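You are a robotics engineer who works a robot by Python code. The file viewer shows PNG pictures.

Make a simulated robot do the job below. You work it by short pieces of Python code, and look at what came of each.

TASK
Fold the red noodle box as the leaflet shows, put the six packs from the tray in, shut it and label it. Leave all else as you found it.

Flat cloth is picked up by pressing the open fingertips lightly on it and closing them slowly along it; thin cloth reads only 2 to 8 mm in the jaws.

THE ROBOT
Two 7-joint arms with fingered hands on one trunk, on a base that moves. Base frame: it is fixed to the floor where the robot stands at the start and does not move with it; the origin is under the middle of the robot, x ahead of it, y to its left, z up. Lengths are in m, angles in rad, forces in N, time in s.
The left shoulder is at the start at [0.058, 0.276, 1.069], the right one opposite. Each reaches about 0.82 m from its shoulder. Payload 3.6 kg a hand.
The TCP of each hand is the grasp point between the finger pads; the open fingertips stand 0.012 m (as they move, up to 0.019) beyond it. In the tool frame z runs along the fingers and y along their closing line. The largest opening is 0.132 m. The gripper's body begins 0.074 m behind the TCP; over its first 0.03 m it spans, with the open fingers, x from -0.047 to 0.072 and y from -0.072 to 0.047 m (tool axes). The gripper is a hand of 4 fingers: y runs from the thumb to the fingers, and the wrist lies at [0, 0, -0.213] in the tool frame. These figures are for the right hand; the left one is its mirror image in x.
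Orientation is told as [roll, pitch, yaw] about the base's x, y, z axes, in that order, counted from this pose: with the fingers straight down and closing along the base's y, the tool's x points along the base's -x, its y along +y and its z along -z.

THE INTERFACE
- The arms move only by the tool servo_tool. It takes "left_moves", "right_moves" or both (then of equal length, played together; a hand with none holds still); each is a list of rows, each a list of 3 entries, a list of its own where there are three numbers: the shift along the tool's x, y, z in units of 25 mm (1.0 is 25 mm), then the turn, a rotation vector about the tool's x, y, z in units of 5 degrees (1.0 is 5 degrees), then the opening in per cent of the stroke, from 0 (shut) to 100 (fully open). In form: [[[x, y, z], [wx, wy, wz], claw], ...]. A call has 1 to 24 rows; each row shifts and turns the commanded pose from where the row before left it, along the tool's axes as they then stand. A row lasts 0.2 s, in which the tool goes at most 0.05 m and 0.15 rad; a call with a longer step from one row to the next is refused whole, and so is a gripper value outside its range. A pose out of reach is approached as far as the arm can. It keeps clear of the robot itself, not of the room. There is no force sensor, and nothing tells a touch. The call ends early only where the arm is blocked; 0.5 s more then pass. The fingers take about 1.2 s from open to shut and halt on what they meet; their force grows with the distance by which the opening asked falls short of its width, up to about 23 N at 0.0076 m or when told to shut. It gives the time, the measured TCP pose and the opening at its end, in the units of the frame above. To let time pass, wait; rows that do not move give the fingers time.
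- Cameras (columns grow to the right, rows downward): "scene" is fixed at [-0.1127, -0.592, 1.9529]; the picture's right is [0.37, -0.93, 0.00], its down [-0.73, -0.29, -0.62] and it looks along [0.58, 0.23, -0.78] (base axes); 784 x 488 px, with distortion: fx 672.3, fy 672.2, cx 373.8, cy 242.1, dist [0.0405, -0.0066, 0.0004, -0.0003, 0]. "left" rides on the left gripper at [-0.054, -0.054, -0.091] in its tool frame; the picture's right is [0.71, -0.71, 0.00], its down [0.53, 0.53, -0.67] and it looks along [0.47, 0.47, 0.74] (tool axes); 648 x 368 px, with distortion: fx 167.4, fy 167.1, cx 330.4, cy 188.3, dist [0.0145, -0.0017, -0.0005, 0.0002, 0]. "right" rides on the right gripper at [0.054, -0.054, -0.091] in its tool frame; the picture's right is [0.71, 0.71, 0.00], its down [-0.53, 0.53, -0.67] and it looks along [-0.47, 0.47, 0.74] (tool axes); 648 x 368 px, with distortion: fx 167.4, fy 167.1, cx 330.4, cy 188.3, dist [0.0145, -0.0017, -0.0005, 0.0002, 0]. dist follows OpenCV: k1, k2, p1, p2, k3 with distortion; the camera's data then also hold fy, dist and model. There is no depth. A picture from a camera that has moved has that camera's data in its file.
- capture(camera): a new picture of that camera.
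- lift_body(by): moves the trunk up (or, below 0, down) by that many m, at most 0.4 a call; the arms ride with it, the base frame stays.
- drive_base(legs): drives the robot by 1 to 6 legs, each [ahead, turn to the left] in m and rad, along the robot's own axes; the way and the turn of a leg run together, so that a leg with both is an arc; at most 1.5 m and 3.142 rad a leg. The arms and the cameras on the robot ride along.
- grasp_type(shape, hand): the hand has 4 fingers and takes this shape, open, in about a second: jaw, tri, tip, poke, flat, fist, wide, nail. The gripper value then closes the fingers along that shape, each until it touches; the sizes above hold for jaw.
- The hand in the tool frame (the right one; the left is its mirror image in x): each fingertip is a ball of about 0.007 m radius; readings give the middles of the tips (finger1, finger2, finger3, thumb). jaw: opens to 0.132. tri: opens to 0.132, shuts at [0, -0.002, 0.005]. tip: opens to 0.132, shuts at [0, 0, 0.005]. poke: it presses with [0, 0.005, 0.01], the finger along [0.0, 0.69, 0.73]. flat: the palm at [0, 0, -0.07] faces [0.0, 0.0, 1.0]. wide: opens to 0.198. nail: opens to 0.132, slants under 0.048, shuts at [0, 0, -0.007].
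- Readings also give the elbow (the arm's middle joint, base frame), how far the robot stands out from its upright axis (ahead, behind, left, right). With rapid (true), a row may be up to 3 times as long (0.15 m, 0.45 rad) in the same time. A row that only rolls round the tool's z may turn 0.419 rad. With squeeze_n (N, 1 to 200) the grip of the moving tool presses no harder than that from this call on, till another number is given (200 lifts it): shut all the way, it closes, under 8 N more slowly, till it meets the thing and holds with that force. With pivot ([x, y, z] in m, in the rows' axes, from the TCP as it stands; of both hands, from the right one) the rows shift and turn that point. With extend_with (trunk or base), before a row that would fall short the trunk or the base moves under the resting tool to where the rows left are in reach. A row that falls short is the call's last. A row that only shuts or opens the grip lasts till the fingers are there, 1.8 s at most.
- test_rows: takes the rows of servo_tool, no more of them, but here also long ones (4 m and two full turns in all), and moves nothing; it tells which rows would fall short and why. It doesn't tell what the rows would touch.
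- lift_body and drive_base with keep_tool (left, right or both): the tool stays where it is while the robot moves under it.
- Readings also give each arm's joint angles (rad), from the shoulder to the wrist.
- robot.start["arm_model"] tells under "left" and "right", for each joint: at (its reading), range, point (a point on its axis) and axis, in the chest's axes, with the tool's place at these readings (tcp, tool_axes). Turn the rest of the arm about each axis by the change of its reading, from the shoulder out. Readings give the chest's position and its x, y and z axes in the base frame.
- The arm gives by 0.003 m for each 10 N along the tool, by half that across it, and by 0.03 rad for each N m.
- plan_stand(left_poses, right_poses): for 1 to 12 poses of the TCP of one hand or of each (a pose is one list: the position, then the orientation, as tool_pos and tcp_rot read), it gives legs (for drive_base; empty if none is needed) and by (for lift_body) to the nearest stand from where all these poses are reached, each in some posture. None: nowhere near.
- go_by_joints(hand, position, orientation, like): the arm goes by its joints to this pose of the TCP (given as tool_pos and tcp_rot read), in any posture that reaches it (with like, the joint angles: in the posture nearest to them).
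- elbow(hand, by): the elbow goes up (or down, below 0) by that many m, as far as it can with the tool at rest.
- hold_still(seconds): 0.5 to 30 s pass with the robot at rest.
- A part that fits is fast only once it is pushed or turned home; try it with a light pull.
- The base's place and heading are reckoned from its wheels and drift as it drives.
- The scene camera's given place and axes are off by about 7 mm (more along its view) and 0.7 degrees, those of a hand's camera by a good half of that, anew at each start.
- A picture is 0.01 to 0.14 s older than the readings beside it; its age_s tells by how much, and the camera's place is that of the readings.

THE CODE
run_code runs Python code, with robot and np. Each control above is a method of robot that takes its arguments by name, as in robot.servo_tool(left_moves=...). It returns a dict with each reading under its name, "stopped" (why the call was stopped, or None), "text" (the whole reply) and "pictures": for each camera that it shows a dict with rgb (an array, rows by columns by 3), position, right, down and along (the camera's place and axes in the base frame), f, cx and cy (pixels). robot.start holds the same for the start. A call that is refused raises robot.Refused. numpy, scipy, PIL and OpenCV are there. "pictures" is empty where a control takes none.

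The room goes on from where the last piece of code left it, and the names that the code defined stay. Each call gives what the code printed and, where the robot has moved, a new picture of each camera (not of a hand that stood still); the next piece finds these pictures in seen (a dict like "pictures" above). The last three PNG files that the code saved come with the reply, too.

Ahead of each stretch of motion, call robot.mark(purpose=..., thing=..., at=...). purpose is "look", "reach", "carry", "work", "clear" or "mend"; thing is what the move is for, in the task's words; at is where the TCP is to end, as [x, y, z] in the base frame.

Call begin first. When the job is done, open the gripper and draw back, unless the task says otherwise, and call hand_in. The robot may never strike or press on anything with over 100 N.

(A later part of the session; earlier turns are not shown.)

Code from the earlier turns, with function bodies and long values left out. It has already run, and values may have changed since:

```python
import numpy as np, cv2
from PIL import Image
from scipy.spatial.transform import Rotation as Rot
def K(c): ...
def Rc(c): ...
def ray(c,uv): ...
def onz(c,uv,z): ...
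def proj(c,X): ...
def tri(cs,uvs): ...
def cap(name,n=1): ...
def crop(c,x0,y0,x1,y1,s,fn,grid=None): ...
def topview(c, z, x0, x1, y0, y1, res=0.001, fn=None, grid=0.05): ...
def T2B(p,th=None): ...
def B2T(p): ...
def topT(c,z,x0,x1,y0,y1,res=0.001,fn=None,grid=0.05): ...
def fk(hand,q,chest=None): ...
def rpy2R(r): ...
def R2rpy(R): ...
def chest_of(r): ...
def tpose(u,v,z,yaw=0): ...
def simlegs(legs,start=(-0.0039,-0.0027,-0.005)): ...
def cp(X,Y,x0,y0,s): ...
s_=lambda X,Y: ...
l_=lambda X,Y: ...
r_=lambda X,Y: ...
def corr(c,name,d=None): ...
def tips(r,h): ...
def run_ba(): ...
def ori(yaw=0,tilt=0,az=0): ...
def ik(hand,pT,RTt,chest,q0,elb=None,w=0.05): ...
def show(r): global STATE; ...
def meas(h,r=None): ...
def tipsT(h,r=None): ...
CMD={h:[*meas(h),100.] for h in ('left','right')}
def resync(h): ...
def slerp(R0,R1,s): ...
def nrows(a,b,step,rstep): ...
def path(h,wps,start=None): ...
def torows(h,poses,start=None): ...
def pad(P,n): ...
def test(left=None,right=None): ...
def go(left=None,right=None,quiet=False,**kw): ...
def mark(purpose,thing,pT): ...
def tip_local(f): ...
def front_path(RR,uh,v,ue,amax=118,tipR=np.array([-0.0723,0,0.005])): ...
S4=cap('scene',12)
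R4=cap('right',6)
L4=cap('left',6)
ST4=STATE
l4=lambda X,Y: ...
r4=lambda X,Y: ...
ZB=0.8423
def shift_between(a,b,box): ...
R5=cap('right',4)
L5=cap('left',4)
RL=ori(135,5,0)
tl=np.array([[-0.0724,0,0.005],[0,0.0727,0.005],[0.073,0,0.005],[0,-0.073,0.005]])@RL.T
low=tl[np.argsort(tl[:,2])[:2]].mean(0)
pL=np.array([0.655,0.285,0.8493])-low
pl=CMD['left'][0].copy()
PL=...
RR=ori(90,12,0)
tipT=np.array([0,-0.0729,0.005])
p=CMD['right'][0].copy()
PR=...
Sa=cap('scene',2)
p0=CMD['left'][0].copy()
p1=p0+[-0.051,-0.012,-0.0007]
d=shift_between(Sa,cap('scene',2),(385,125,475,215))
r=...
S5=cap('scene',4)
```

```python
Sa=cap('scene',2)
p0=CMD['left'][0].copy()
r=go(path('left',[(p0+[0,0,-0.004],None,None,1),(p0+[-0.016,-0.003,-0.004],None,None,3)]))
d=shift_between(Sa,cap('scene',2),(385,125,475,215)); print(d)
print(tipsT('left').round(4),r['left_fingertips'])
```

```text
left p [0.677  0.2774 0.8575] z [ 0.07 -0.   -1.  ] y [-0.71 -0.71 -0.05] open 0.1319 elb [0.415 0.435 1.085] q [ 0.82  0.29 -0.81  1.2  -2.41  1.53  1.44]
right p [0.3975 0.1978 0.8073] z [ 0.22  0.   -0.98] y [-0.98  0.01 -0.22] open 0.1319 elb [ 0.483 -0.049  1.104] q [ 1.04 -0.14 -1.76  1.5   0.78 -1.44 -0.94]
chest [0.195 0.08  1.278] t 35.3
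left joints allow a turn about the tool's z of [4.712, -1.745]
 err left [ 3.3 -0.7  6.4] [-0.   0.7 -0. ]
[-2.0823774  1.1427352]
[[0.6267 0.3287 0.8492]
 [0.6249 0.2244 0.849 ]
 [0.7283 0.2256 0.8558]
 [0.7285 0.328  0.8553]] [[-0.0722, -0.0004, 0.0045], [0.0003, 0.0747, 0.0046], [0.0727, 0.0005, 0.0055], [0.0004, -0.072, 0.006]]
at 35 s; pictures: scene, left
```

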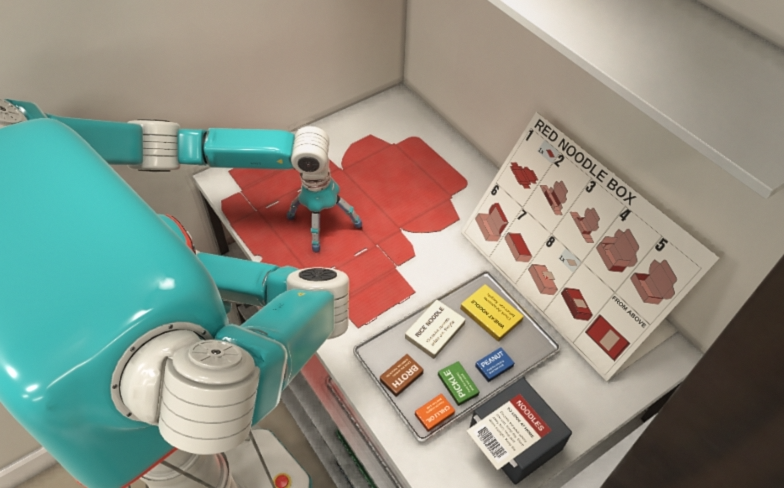

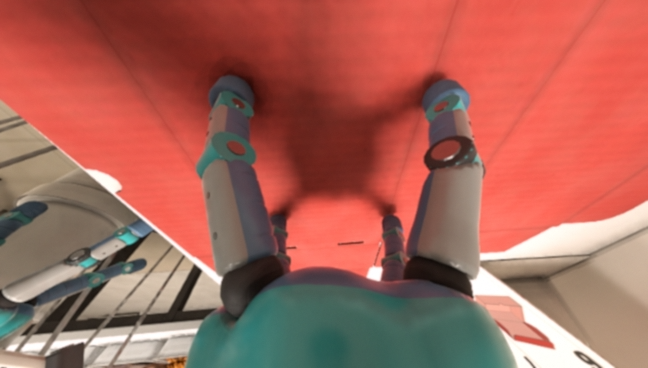

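```python
def tool_ray(c,name,r,uv):
    cc=corr(c,name); R=rpy2R(r[name+'_tcp_rot']); p=np.array(r[name+'_tool_pos'])
    return R.T@(cc['position']-p),R.T@ray(cc,[uv])[0]
def on_plane(o,d,ax,val): return o+d*(val-o[ax])/d[ax]
# left jaw 50 %: thumb plane x=0, disc side at x=-0.008
for uv in [(392.2,141.5),(441,151)]:
    o,d=tool_ray(L4,'left',ST4,uv); print('jaw50 thumb',[on_plane(o,d,0,v).round(4) for v in (-0.007,-0.009)])
for uv in [(277,130),(248,150)]:
    o,d=tool_ray(L4,'left',ST4,uv); print('jaw50 f1',[on_plane(o,d,1,v).round(4) for v in (-0.007,-0.009)])
for uv in [(271.3,146),(219.5,157.5)]:
    o,d=tool_ray(R4,'right',ST4,uv); print('nail30 thumb',[on_plane(o,d,0,v).round(4) for v in (0.007,0.009)])
for uv in [(214.5,106),(208,156.5)]:
    o,d=tool_ray(R4,'right',ST4,uv); print('open thumb',[on_plane(o,d,0,v).round(4) for v in (0.007,0.009)])
```

```text
jaw50 thumb [array([-0.007, -0.045, -0.013]), array([-0.009 , -0.0452, -0.0163])]
jaw50 thumb [array([-0.007 , -0.0569, -0.0375]), array([-0.009 , -0.0566, -0.0397])]
jaw50 f1 [array([-0.0499, -0.007 , -0.0089]), array([-0.0501, -0.009 , -0.0127])]
jaw50 f1 [array([-0.0547, -0.007 , -0.0354]), array([-0.0547, -0.009 , -0.038 ])]
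nail30 thumb [array([ 0.007 , -0.0442, -0.0117]), array([ 0.009 , -0.0445, -0.0149])]
nail30 thumb [array([ 0.007 , -0.0565, -0.036 ]), array([ 0.009 , -0.0562, -0.0381])]
open thumb [array([ 0.007 , -0.0693, -0.0126]), array([ 0.009 , -0.0686, -0.0157])]
open thumb [array([ 0.007 , -0.0589, -0.0382]), array([ 0.009 , -0.0586, -0.0402])]
at 35 s; pictures: none, as the robot has not moved
```

```python
A_,B_=0.0782,0.116; HF=0.065; HB=0.067; LL=0.148; LT=0.062; EY=0.1128; LY=0.107; HO=0.068; WS=0.0065; HI=0.067
def hinge(p,a,ang):
    R=Rot.from_rotvec(np.array(a,float)*np.radians(ang)).as_matrix(); T=np.eye(4); T[:3,:3]=R; T[:3,3]=np.array(p)-R@np.array(p); return T
def model(a=None):
    g=lambda k:(a or {}).get(k,0.)
    P={}; I=np.eye(4)
    def add(n,T,pts): q=np.array([[x,y,0,1] for x,y in pts]); P[n]=(q@T.T)[:,:3]
    add('base',I,[(-A_,-B_),(A_,-B_),(A_,B_),(-A_,B_)])
    Tf=hinge([-A_,0,0],[0,1,0],g('f')); add('f',Tf,[(-A_,-EY),(-A_-HF,-EY),(-A_-HF,-0.011),(-A_-HF+0.01,0),(-A_-HF,0.011),(-A_-HF,EY),(-A_,EY)])
    Tb=hinge([A_,0,0],[0,-1,0],g('b')); add('b',Tb,[(A_,-EY),(A_+HB,-EY),(A_+HB,EY),(A_,EY)])
    x1=A_+HB; x2=x1+LL
    Tl=Tb@hinge([x1,0,0],[0,-1,0],g('l')); add('l',Tl,[(x1,-LY),(x2,-LY),(x2,LY),(x1,LY)])
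    Tt=Tl@hinge([x2,0,0],[0,-1,0],g('t')); add('t',Tt,[(x2,-0.102),(x2+LT-0.016,-0.102),(x2+LT-0.005,-0.097),(x2+LT,-0.086),(x2+LT,0.086),(x2+LT-0.005,0.097),(x2+LT-0.016,0.102),(x2,0.102)])
    for n,s in (('L',1),('R',-1)):
        add('ef'+n,Tf@hinge([0,s*EY,0],[s,0,0],g('ef'+n)),[(-A_-0.002,s*EY),(-A_-0.002,s*0.187),(-A_-0.048,s*0.187),(-A_-0.060,s*0.162),(-A_-0.063,s*EY)])
        add('eb'+n,Tb@hinge([0,s*EY,0],[s,0,0],g('eb'+n)),[(A_+0.002,s*EY),(A_+0.002,s*0.187),(A_+0.048,s*0.187),(A_+0.060,s*0.162),(A_+0.063,s*EY)])
        add('d'+n,Tl@hinge([0,s*LY,0],[s,0,0],g('d'+n)),[(x1+0.002,s*LY),(x1+0.012,s*0.126),(x1+0.035,s*0.149),(x1+0.066,s*0.166),(x1+0.120,s*0.166),(x1+0.141,s*LY)])
        To=hinge([0,s*B_,0],[s,0,0],g('o'+n)); y1=B_+HO; y2=y1+WS; y3=y2+HI
        add('o'+n,To,[(-0.0765,s*B_),(-0.0765,s*y1),(0.0765,s*y1),(0.0765,s*B_)])
        Ts=To@hinge([0,s*y1,0],[s,0,0],g('i'+n)/2); Ti=Ts@hinge([0,s*y2,0],[s,0,0],g('i'+n)/2)
        add('i'+n,Ti,[(-0.072,s*y2),(-0.070,s*y3),(0.070,s*y3),(0.072,s*y2)])
        for k,e in (('a',1),('b',-1)): add('s'+n+k,I,[(e*0.025,s*0.1085),(e*0.056,s*0.1085),(e*0.056,s*0.114),(e*0.025,s*0.114)])
    return P
def box2T(X,pose):
    R=Rot.from_euler('z',pose[2],degrees=True).as_matrix()
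    if len(pose)>3: R=R@Rot.from_euler('y',pose[3],degrees=True).as_matrix()
    return np.array(X,float)@R.T+[pose[0],pose[1],ZB+(pose[4] if len(pose)>4 else 0)]
def overlay(c,name,pose,ang,box,s,fn,extra=None,only=None,grid=20):
    cc=corr(c,name); x0,y0,x1,y1=box
    o=crop(c,x0,y0,x1,y1,s,fn,grid)
    for n,pts in model(ang).items():
        if only and n not in only: continue
        W=T2B(box2T(pts,pose)); W=np.vstack([W,W[:1]])
        for a,b in zip(W[:-1],W[1:]):
            L=np.linspace(a,b,12); d=(L-cc['position'])@cc['along']; ok=d>0.25*np.linalg.norm(L-cc['position'],axis=1)
            if ok.sum()<2: continue
            uv=(proj(cc,L[ok])-[x0,y0]+0.5)*s
            cv2.polylines(o,[np.round(uv*8).astype(np.int32)],False,(0,255,0) if n[0] not in 'edi' else (255,255,0),1,cv2.LINE_AA,3)
    if extra is not None:
        for uv in (proj(cc,T2B(extra))-[x0,y0]+0.5)*s: cv2.circle(o,tuple(np.round(uv).astype(int)),5,(255,0,255),1)
    Image.fromarray(o).save(fn)
overlay(S4,'scene',(0.6598,0.2801,0.1),{},(210,120,480,340),6,'a.png')
def redness(im):
    im=im.astype(float); return (im[...,0]-im[...,1])/(im[...,0]+im[...,1]+20)
def fit_flat(c,pose0,edges,ang=None):
    cc=corr(c,'scene'); M=model(ang); red=cv2.GaussianBlur(redness(c['rgb']).astype(np.float32),(0,0),0.6)
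    from scipy.ndimage import map_coordinates
    pose=np.array(pose0,float)
    for it in range(4):
        Aa=[];bb=[]
        for n,i in edges:
            a,b=M[n][i],M[n][(i+1)%len(M[n])]; t=(b-a)/np.linalg.norm(b-a); nn=np.array([t[1],-t[0],0])
            if nn@((a+b)/2-M[n].mean(0))<0: nn=-nn
            for s in np.linspace(0.15,0.85,8):
                X=a+(b-a)*s; ds=np.linspace(-0.012,0.012,49); uv=proj(cc,T2B(box2T(X+ds[:,None]*nn,pose)))
                v=map_coordinates(red,[uv[:,1],uv[:,0]],order=1)
                if v[:4].mean()<0.25 or abs(v[-4:].mean())>0.1: continue
                th=(v[:4].mean()+v[-4:].mean())/2; k=np.argmax(v<th); d=ds[k-1]+(ds[1]-ds[0])*(v[k-1]-th)/(v[k-1]-v[k])
                Aa.append([nn[0],nn[1],np.radians(1)*(-X[1]*nn[0]+X[0]*nn[1]),1.]); bb.append(d)
        x=np.linalg.lstsq(np.array(Aa),np.array(bb),rcond=None)[0]; pose+=x[:3]
    print('fit',pose.round(4),'n',len(bb),'bias',x[3].round(4),'rms',np.std(np.array(bb)-np.array(Aa)@x).round(4)); return pose
EALL=[('t',3),('t',0),('t',6),('dL',3),('dR',3),('iL',1),('iR',2),('iR',0),('iL',0),('iL',2),('efL',1),('ebR',1),('ebL',1),('efR',1),('f',4),('f',1),('ebR',3),('efL',3)]
fit_flat(S4,(0.66,0.28,0),EALL)
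S5=cap('scene',4); POSE=fit_flat(S5,(0.657,0.278,1),EALL)
overlay(S5,'scene',POSE,{},(210,120,480,340),6,'b.png')
```

```text
fit [ 0.6601  0.2801 -0.0954] n 98 bias -0.0004 rms 0.001
fit [0.6548 0.2781 1.929 ] n 100 bias -0.0004 rms 0.001
at 35 s; pictures: a.png, b.png
```

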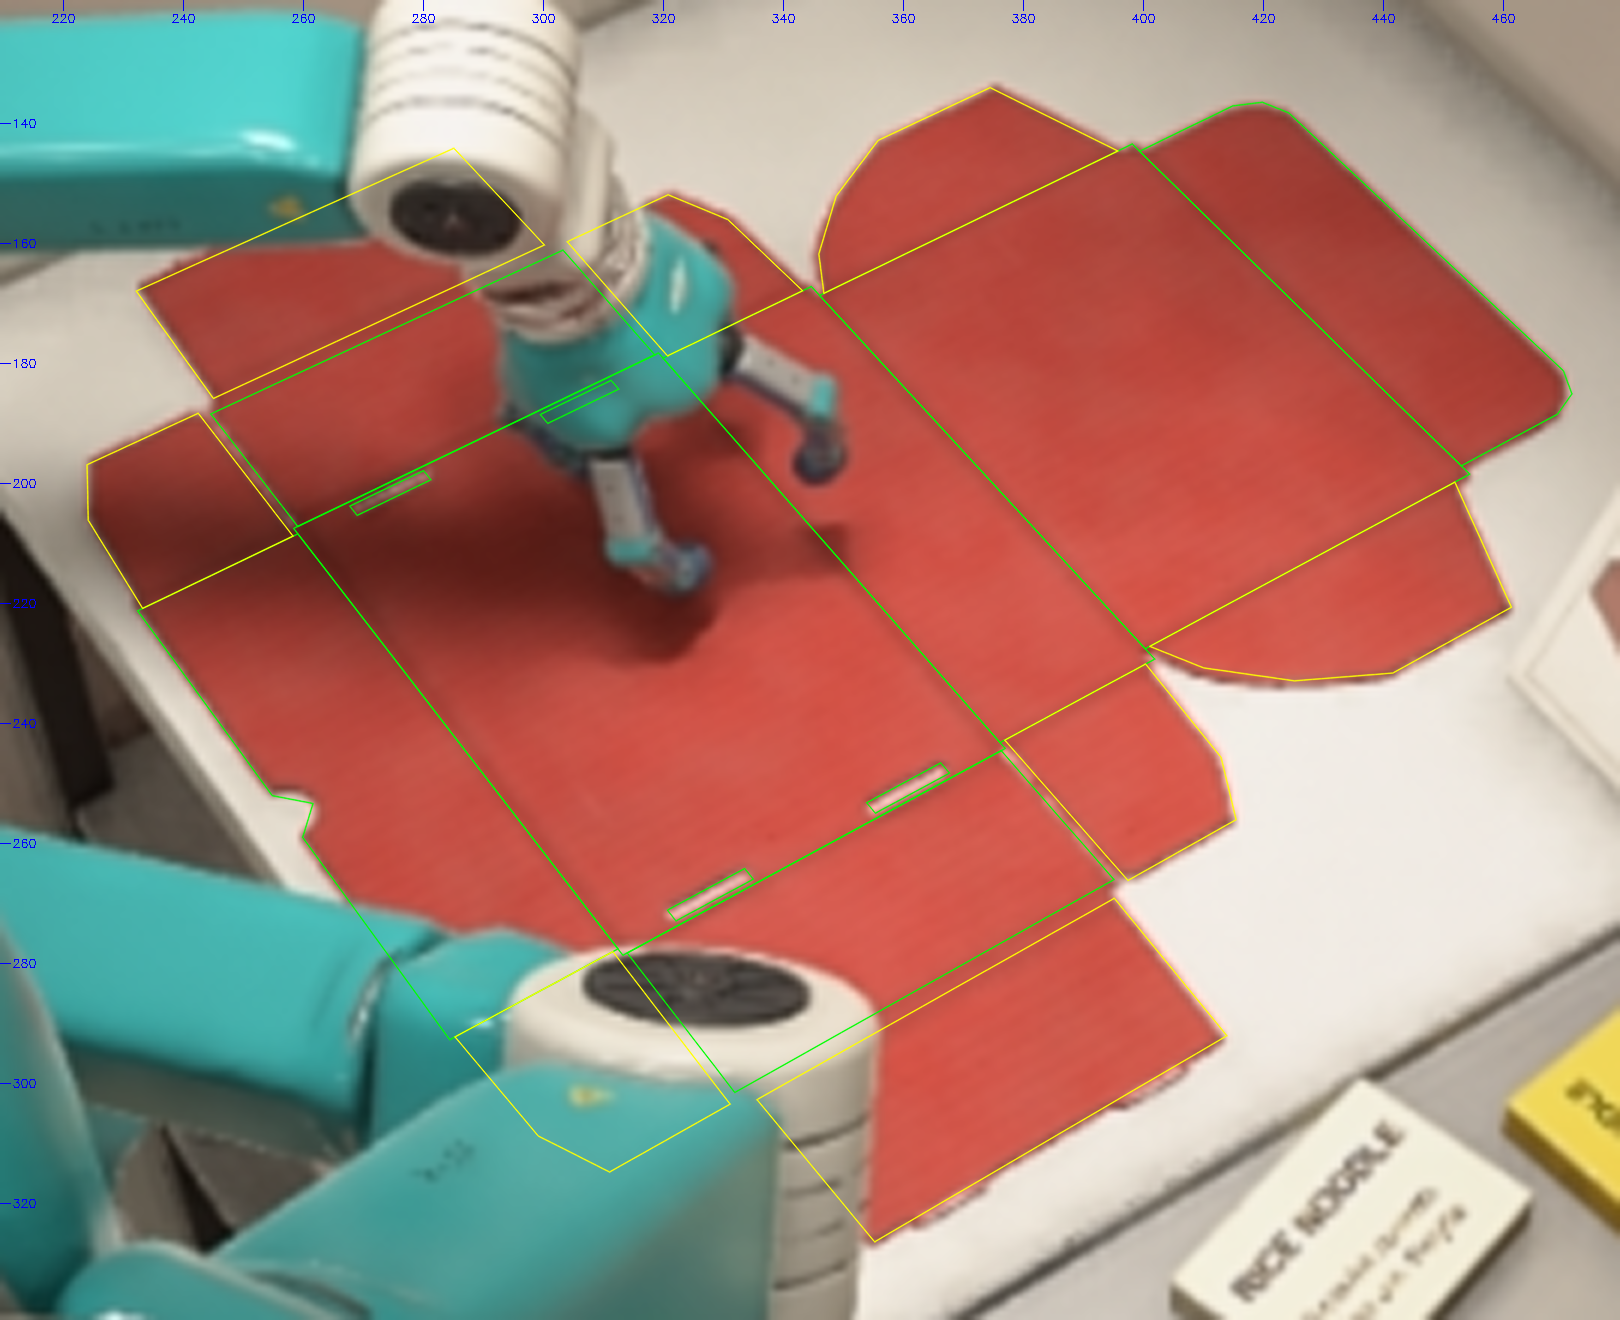

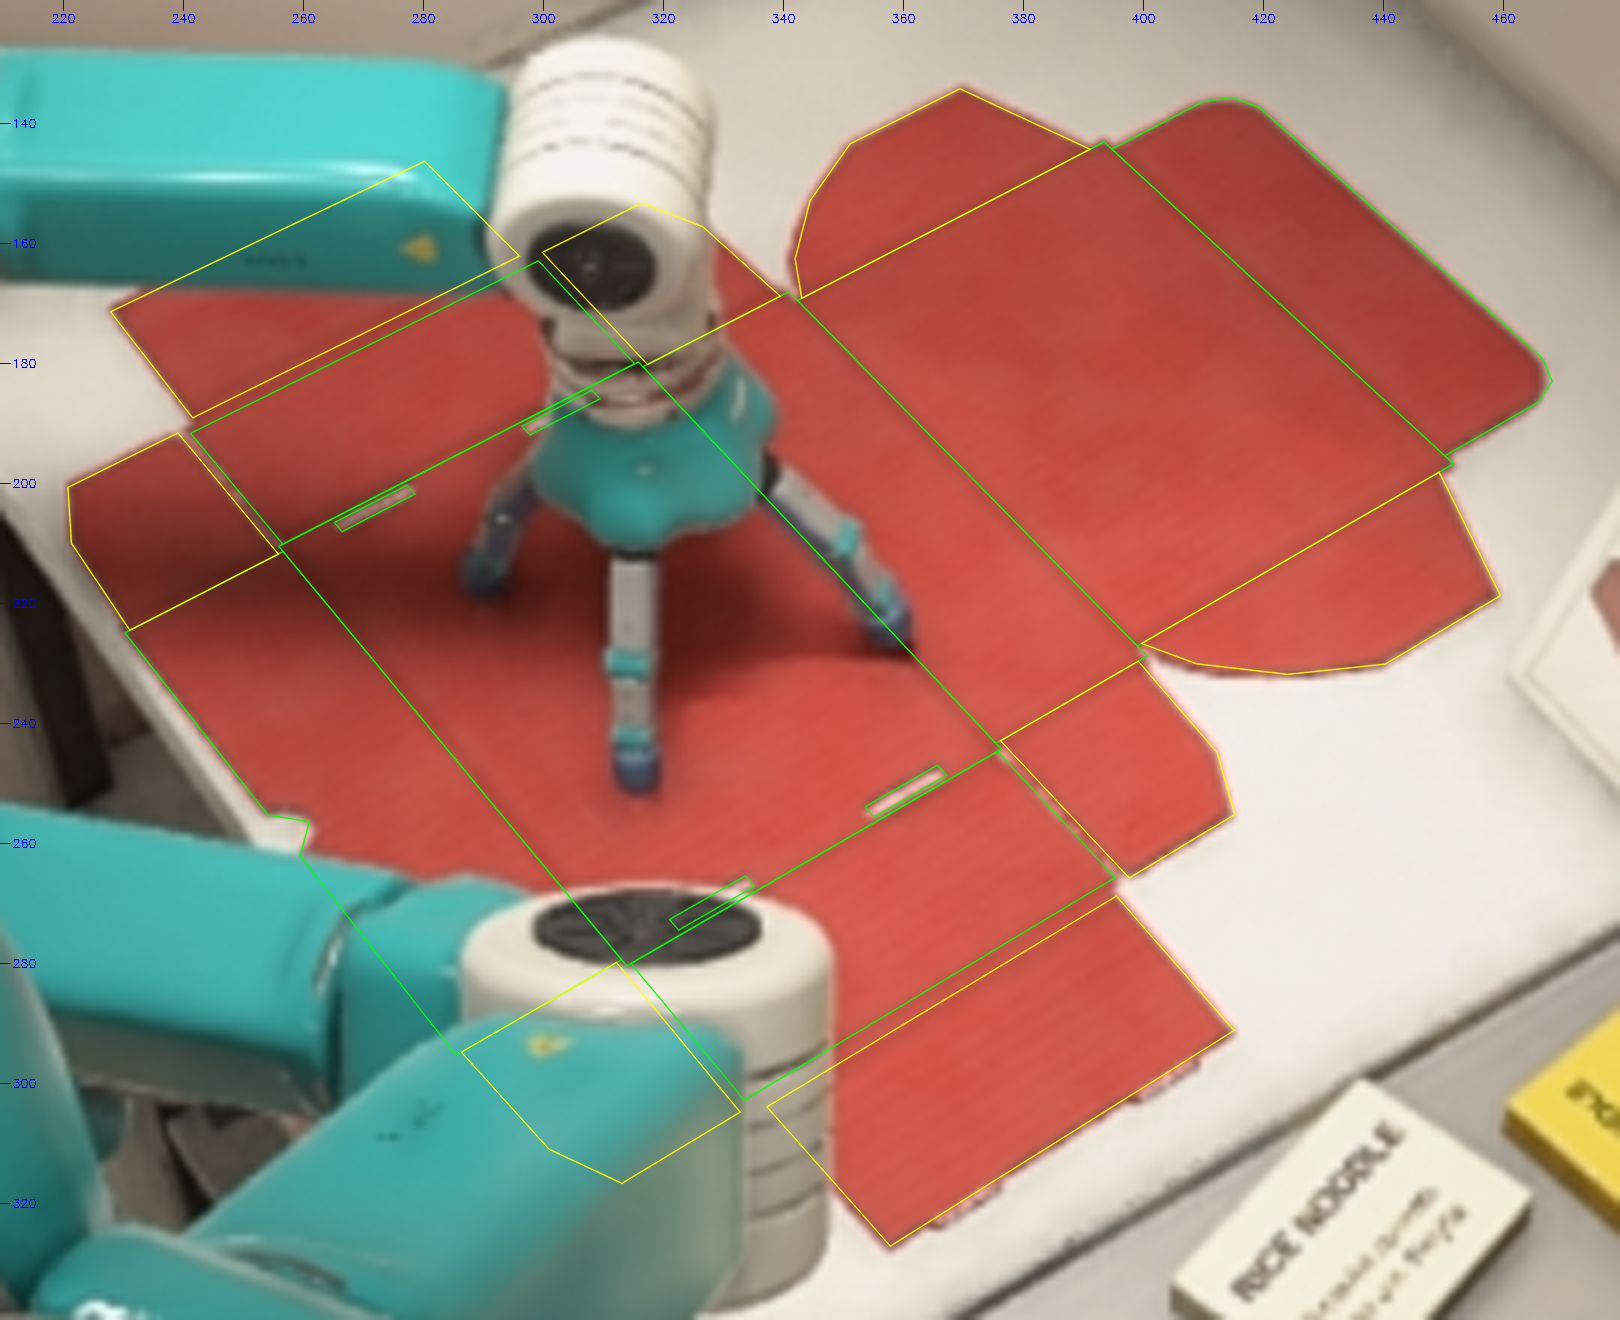

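```python
pl=CMD['left'][0].copy()
PL=path('left',[(pl+[0.004,0.002,0.014],None,None,2),(pl+[0.052,0.028,0.014],None,None,4),(pl+[0.055,0.03,0.002],None,None,3)])
RN=ori(90,4,0); tipN=np.array([0,0.026,-0.007])
t0=np.array([0.5005,0.19,0.8475])
PR=path('right',[([0.41,0.195,0.868],ori(90,8,0),60,3),(t0+[-0.01,0,0.022]-RN@tipN,RN,30,5),(t0+[0,0,0.010]-RN@tipN,RN,30,3),(t0-RN@tipN,RN,None,3)])
mark('reach','front wall of the red noodle box',PR[-1][0])
r=go(PL,PR); print(tipsT('right').round(4)); print(r['right_fingertips']);print(tipsT('left').round(4))
R5=cap('right',4); crop(R5,260,140,420,290,8,'a.png',10)
L5=cap('left',4); crop(L5,0,160,260,368,5,'b.png',10)
```

```text
left p [0.7288 0.3055 0.8573] z [ 0.08  0.   -1.  ] y [-0.7  -0.71 -0.06] open 0.1319 elb [0.448 0.409 1.121] q [ 0.96  0.23 -0.78  0.84 -2.35  1.4   1.24]
right p [0.5293 0.1904 0.8413] z [ 0.08 -0.   -1.  ] y [-1.    0.   -0.08] open 0.0396 elb [ 0.531 -0.085  1.145] q [ 1.14  0.05 -1.53  1.34  1.05 -1.33 -1.39]
chest [0.195 0.08  1.278] t 38.6
left joints allow a turn about the tool's z of [4.363, -1.92]
right joints allow a turn about the tool's z of [3.142, -1.745]
 err left [ 0.2 -2.6  4.2] [ 0.2  0.5 -0. ]
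 err right [ 2.4  0.4 -1. ] [-0.1 -0.4 -0.2]
[[0.5275 0.0954 0.8493]
 [0.5027 0.1901 0.8466]
 [0.5289 0.2842 0.8489]
 [0.5558 0.1902 0.851 ]]
[[0.095, 0.0009, -0.0079], [0.0004, 0.0261, -0.0073], [-0.0938, 0.0001, -0.0078], [0.0001, -0.0271, -0.0077]]
[[0.6786 0.3569 0.849 ]
 [0.6767 0.2525 0.8485]
 [0.7802 0.2538 0.8556]
 [0.7803 0.3561 0.8554]]
at 39 s; pictures: scene, right, left, a.png, b.png
```

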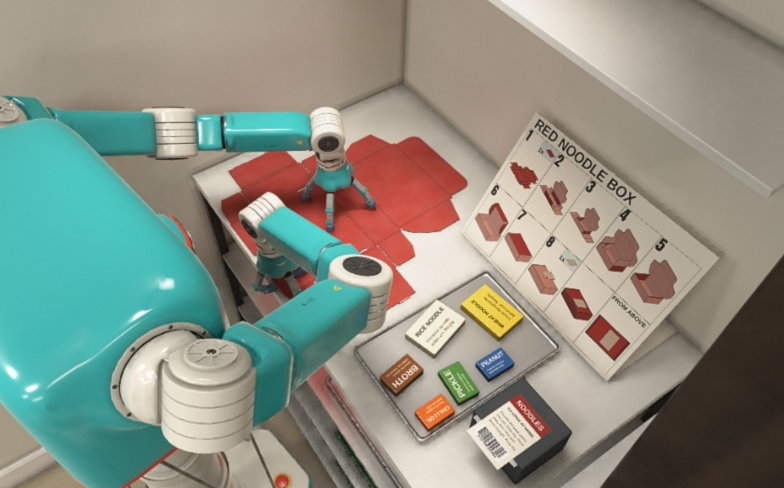

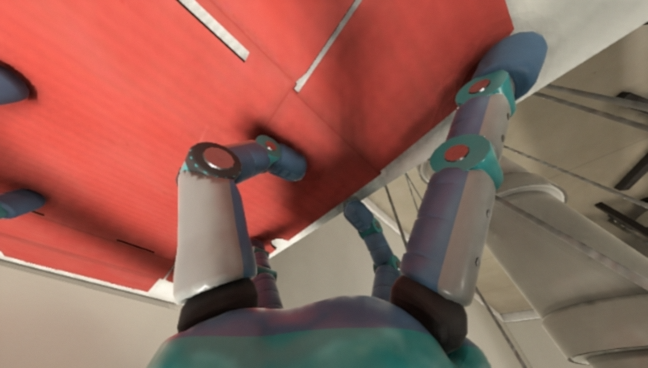

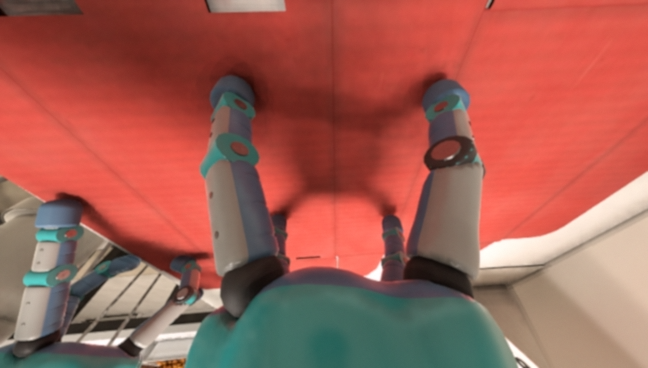

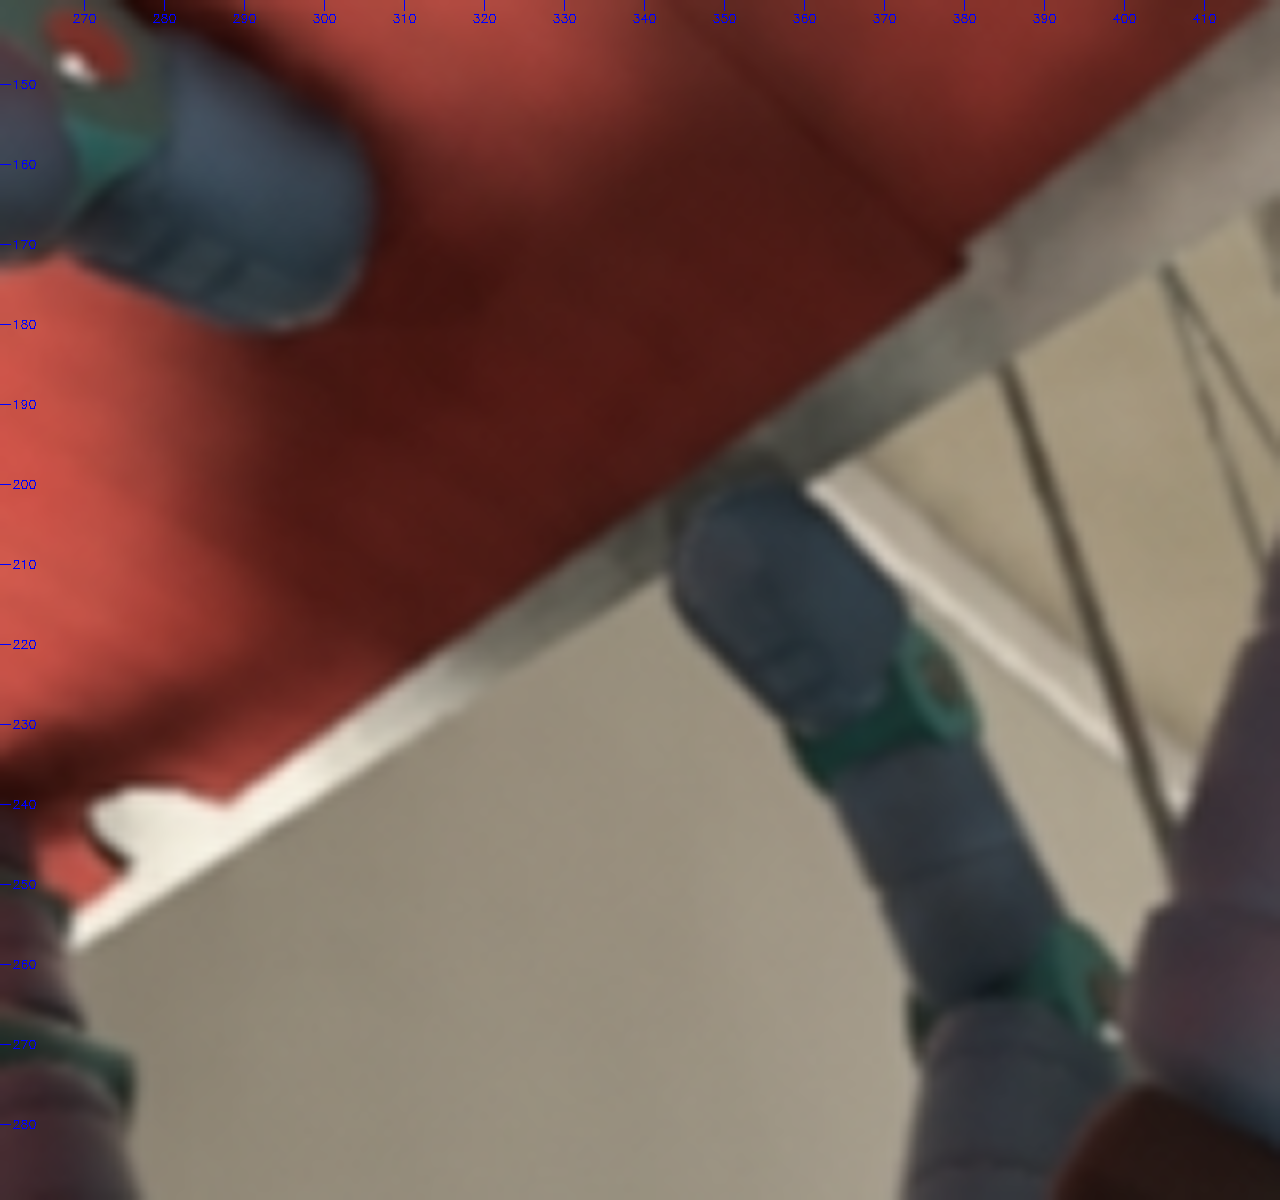

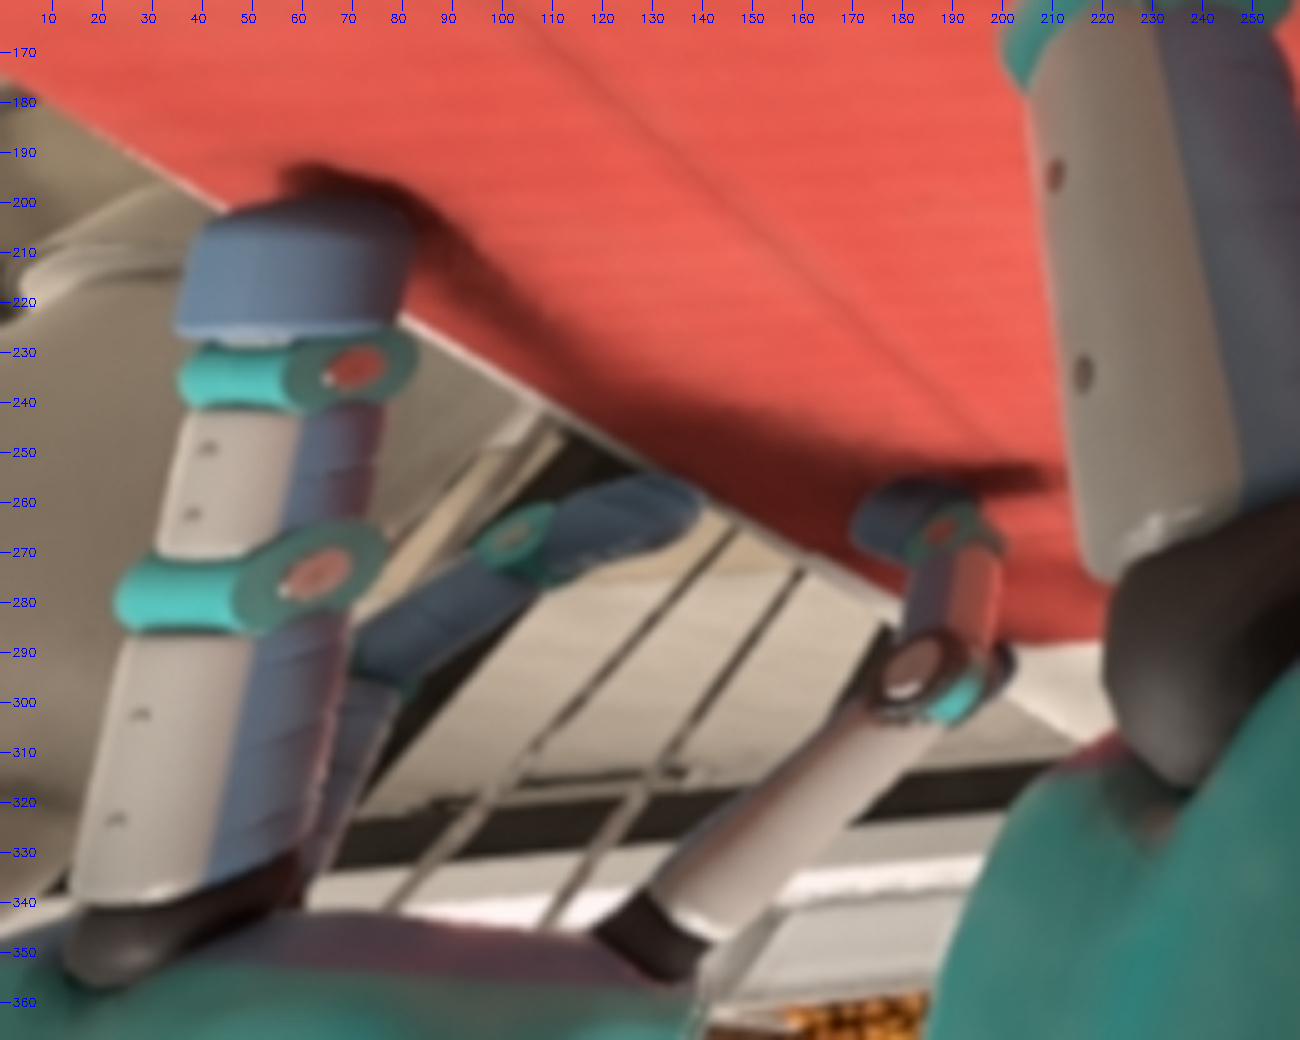

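```python
Sa=cap('scene',2)
RN=ori(90,6,0)
mark('work','front wall of the red noodle box',t0+[0.014,0,0.012]-RN@tipN)
P=path('right',[(t0+[0.001,0,-0.0015]-RN@tipN,RN,None,2),(t0+[0.0105,0,-0.0015]-RN@tipN,RN,None,4)])
r=go(None,P); print(tipsT('right').round(4)); print(r['right_fingertips'])
print(shift_between(Sa,cap('scene',2),(385,125,475,215)))
R5=cap('right',4); crop(R5,260,140,420,290,8,'a.png',10)
L5=cap('left',4); crop(L5,0,160,260,368,5,'b.png',10)
```

```text
left p [0.7286 0.3053 0.8576] z [ 0.07  0.   -1.  ] y [-0.71 -0.71 -0.05] open 0.1319 elb [0.448 0.409 1.121] q [ 0.96  0.23 -0.78  0.84 -2.35  1.4   1.24]
right p [0.538  0.1895 0.8442] z [ 0.11  0.   -0.99] y [-0.99  0.   -0.11] open 0.0418 elb [ 0.533 -0.084  1.145] q [ 1.15  0.06 -1.54  1.34  1.03 -1.32 -1.39]
chest [0.194 0.08  1.278] t 40.3
right joints allow a turn about the tool's z of [3.142, -1.745]
 err right [ 0.4 -0.5  2.4] [ 0.1 -0.1 -0.2]
[[0.5358 0.0931 0.854 ]
 [0.5087 0.1896 0.8474]
 [0.5377 0.2853 0.8537]
 [0.5641 0.1893 0.8547]]
[[0.0964, 0.0007, -0.0101], [0.0001, 0.0287, -0.0063], [-0.0958, -0.0003, -0.0093], [0.0001, -0.0271, -0.0077]]
[0.0060886  0.00405561]
at 40 s; pictures: scene, right, a.png, b.png
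```

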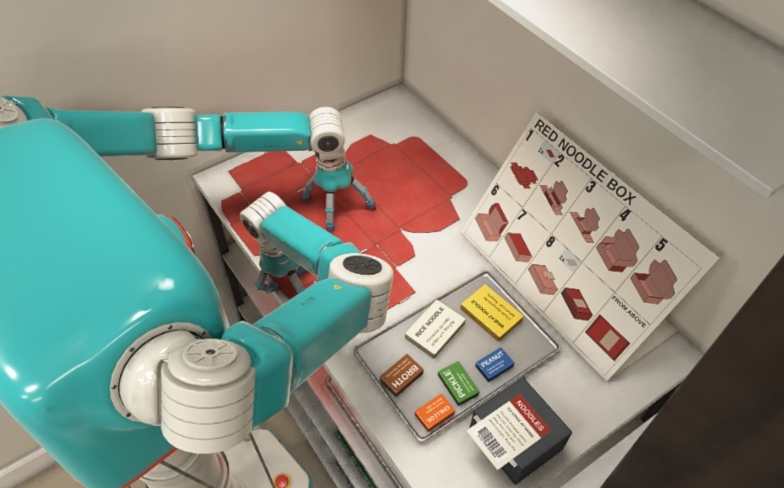

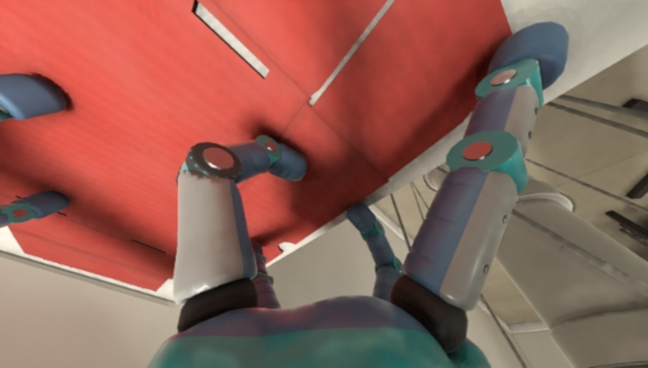

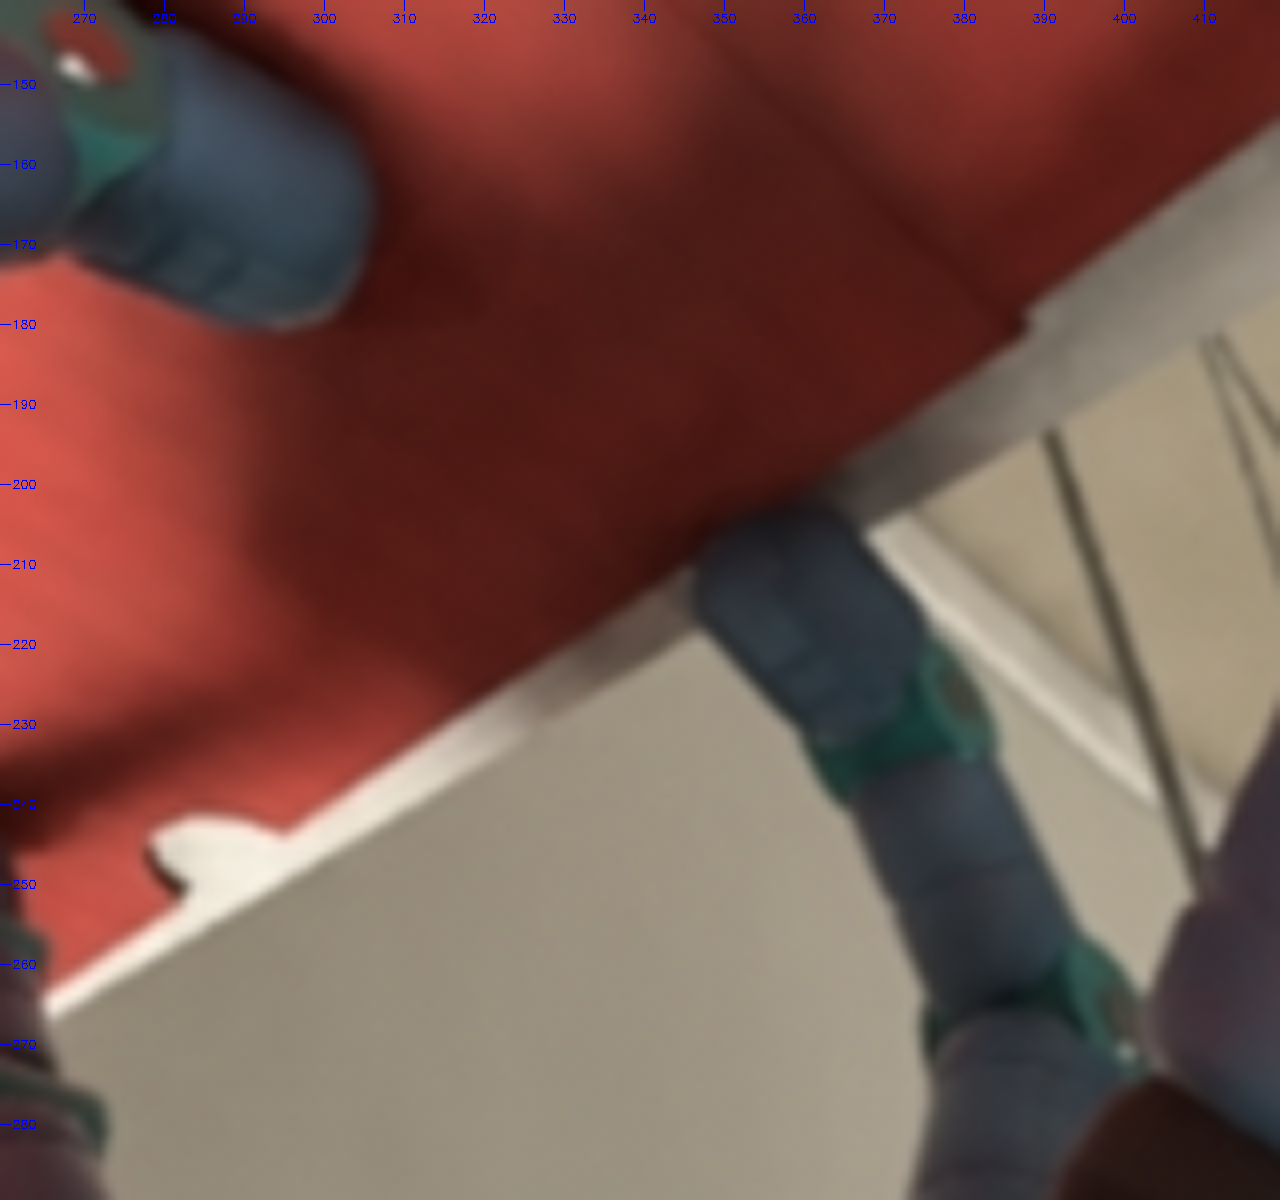

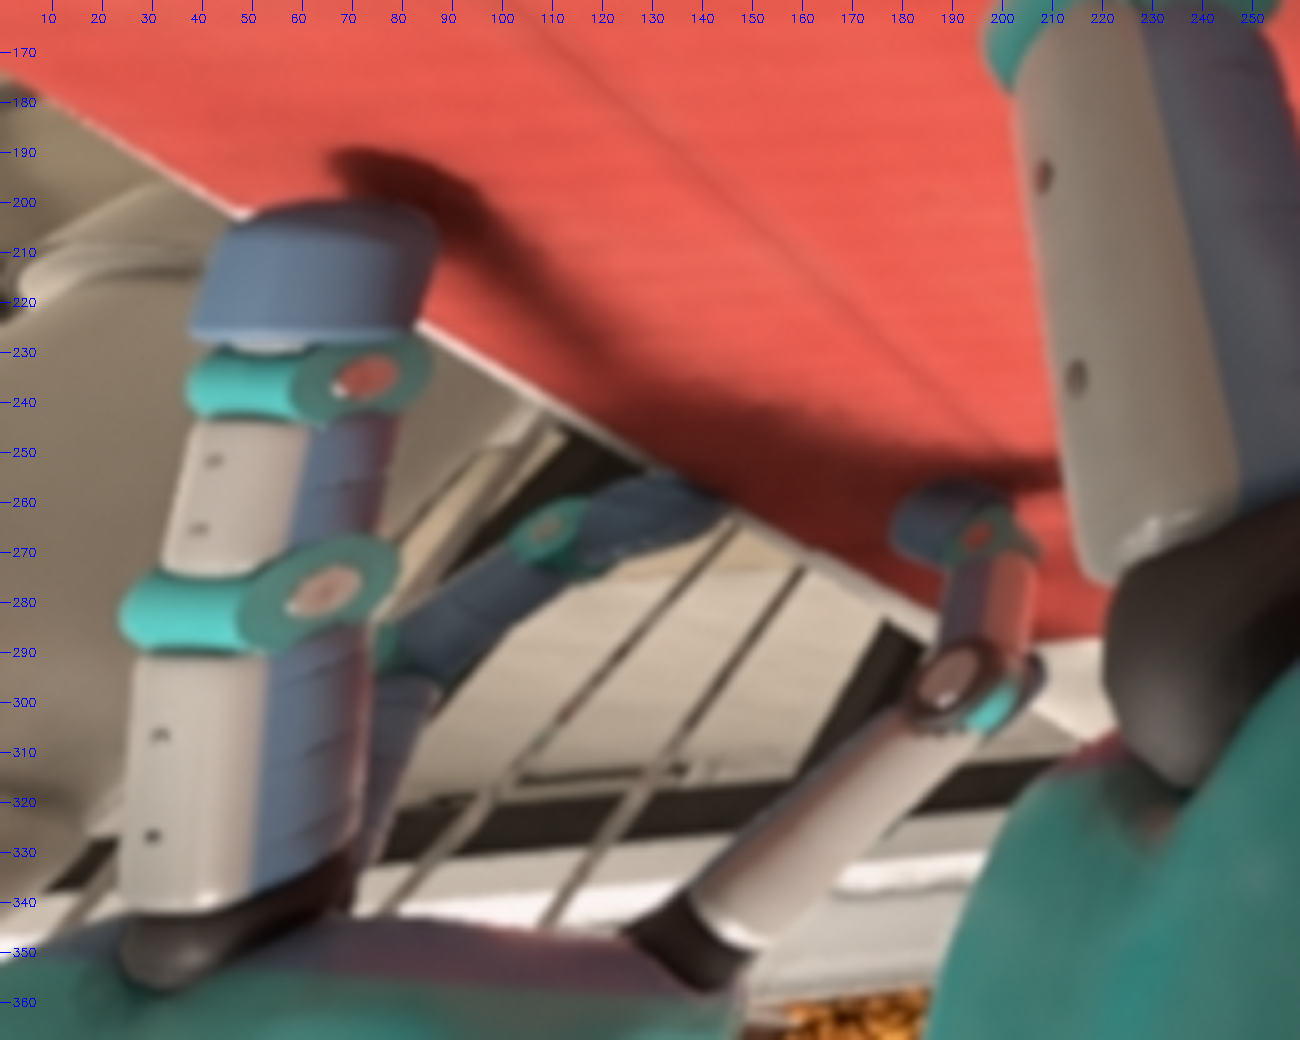

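```python
P=path('right',[(t0+[0.0115,0,0.003]-RN@tipN,RN,None,3),(t0+[0.0135,0,0.012]-RN@tipN,RN,None,3)])
r=go(None,P); print(tipsT('right').round(4)); print(r['right_fingertips'])
R5=cap('right',4); crop(R5,260,140,420,290,8,'a.png',10)
L5=cap('left',4); crop(L5,0,160,260,368,5,'b.png',10)
```

```text
left p [0.7291 0.3055 0.8578] z [ 0.07  0.   -1.  ] y [-0.71 -0.71 -0.05] open 0.1314 elb [0.448 0.409 1.121] q [ 0.96  0.23 -0.78  0.84 -2.35  1.4   1.24]
right p [0.5446 0.1906 0.8561] z [ 0.11  0.   -0.99] y [-0.99  0.01 -0.11] open 0.0378 elb [ 0.537 -0.088  1.15 ] q [ 1.17  0.07 -1.52  1.36  1.04 -1.34 -1.39]
chest [0.195 0.08  1.278] t 42.0
right joints allow a turn about the tool's z of [3.316, -1.745]
 err right [4.  0.6 0.8] [ 0.1 -0.2 -0.5]
[[0.542  0.0942 0.8659]
 [0.5186 0.1902 0.8601]
 [0.5447 0.2864 0.8656]
 [0.5707 0.1903 0.8667]]
[[0.0964, 0.0007, -0.0101], [0.0006, 0.0254, -0.0068], [-0.0958, -0.0003, -0.0093], [0.0001, -0.0271, -0.0077]]
at 42 s; pictures: scene, right, a.png, b.png
```

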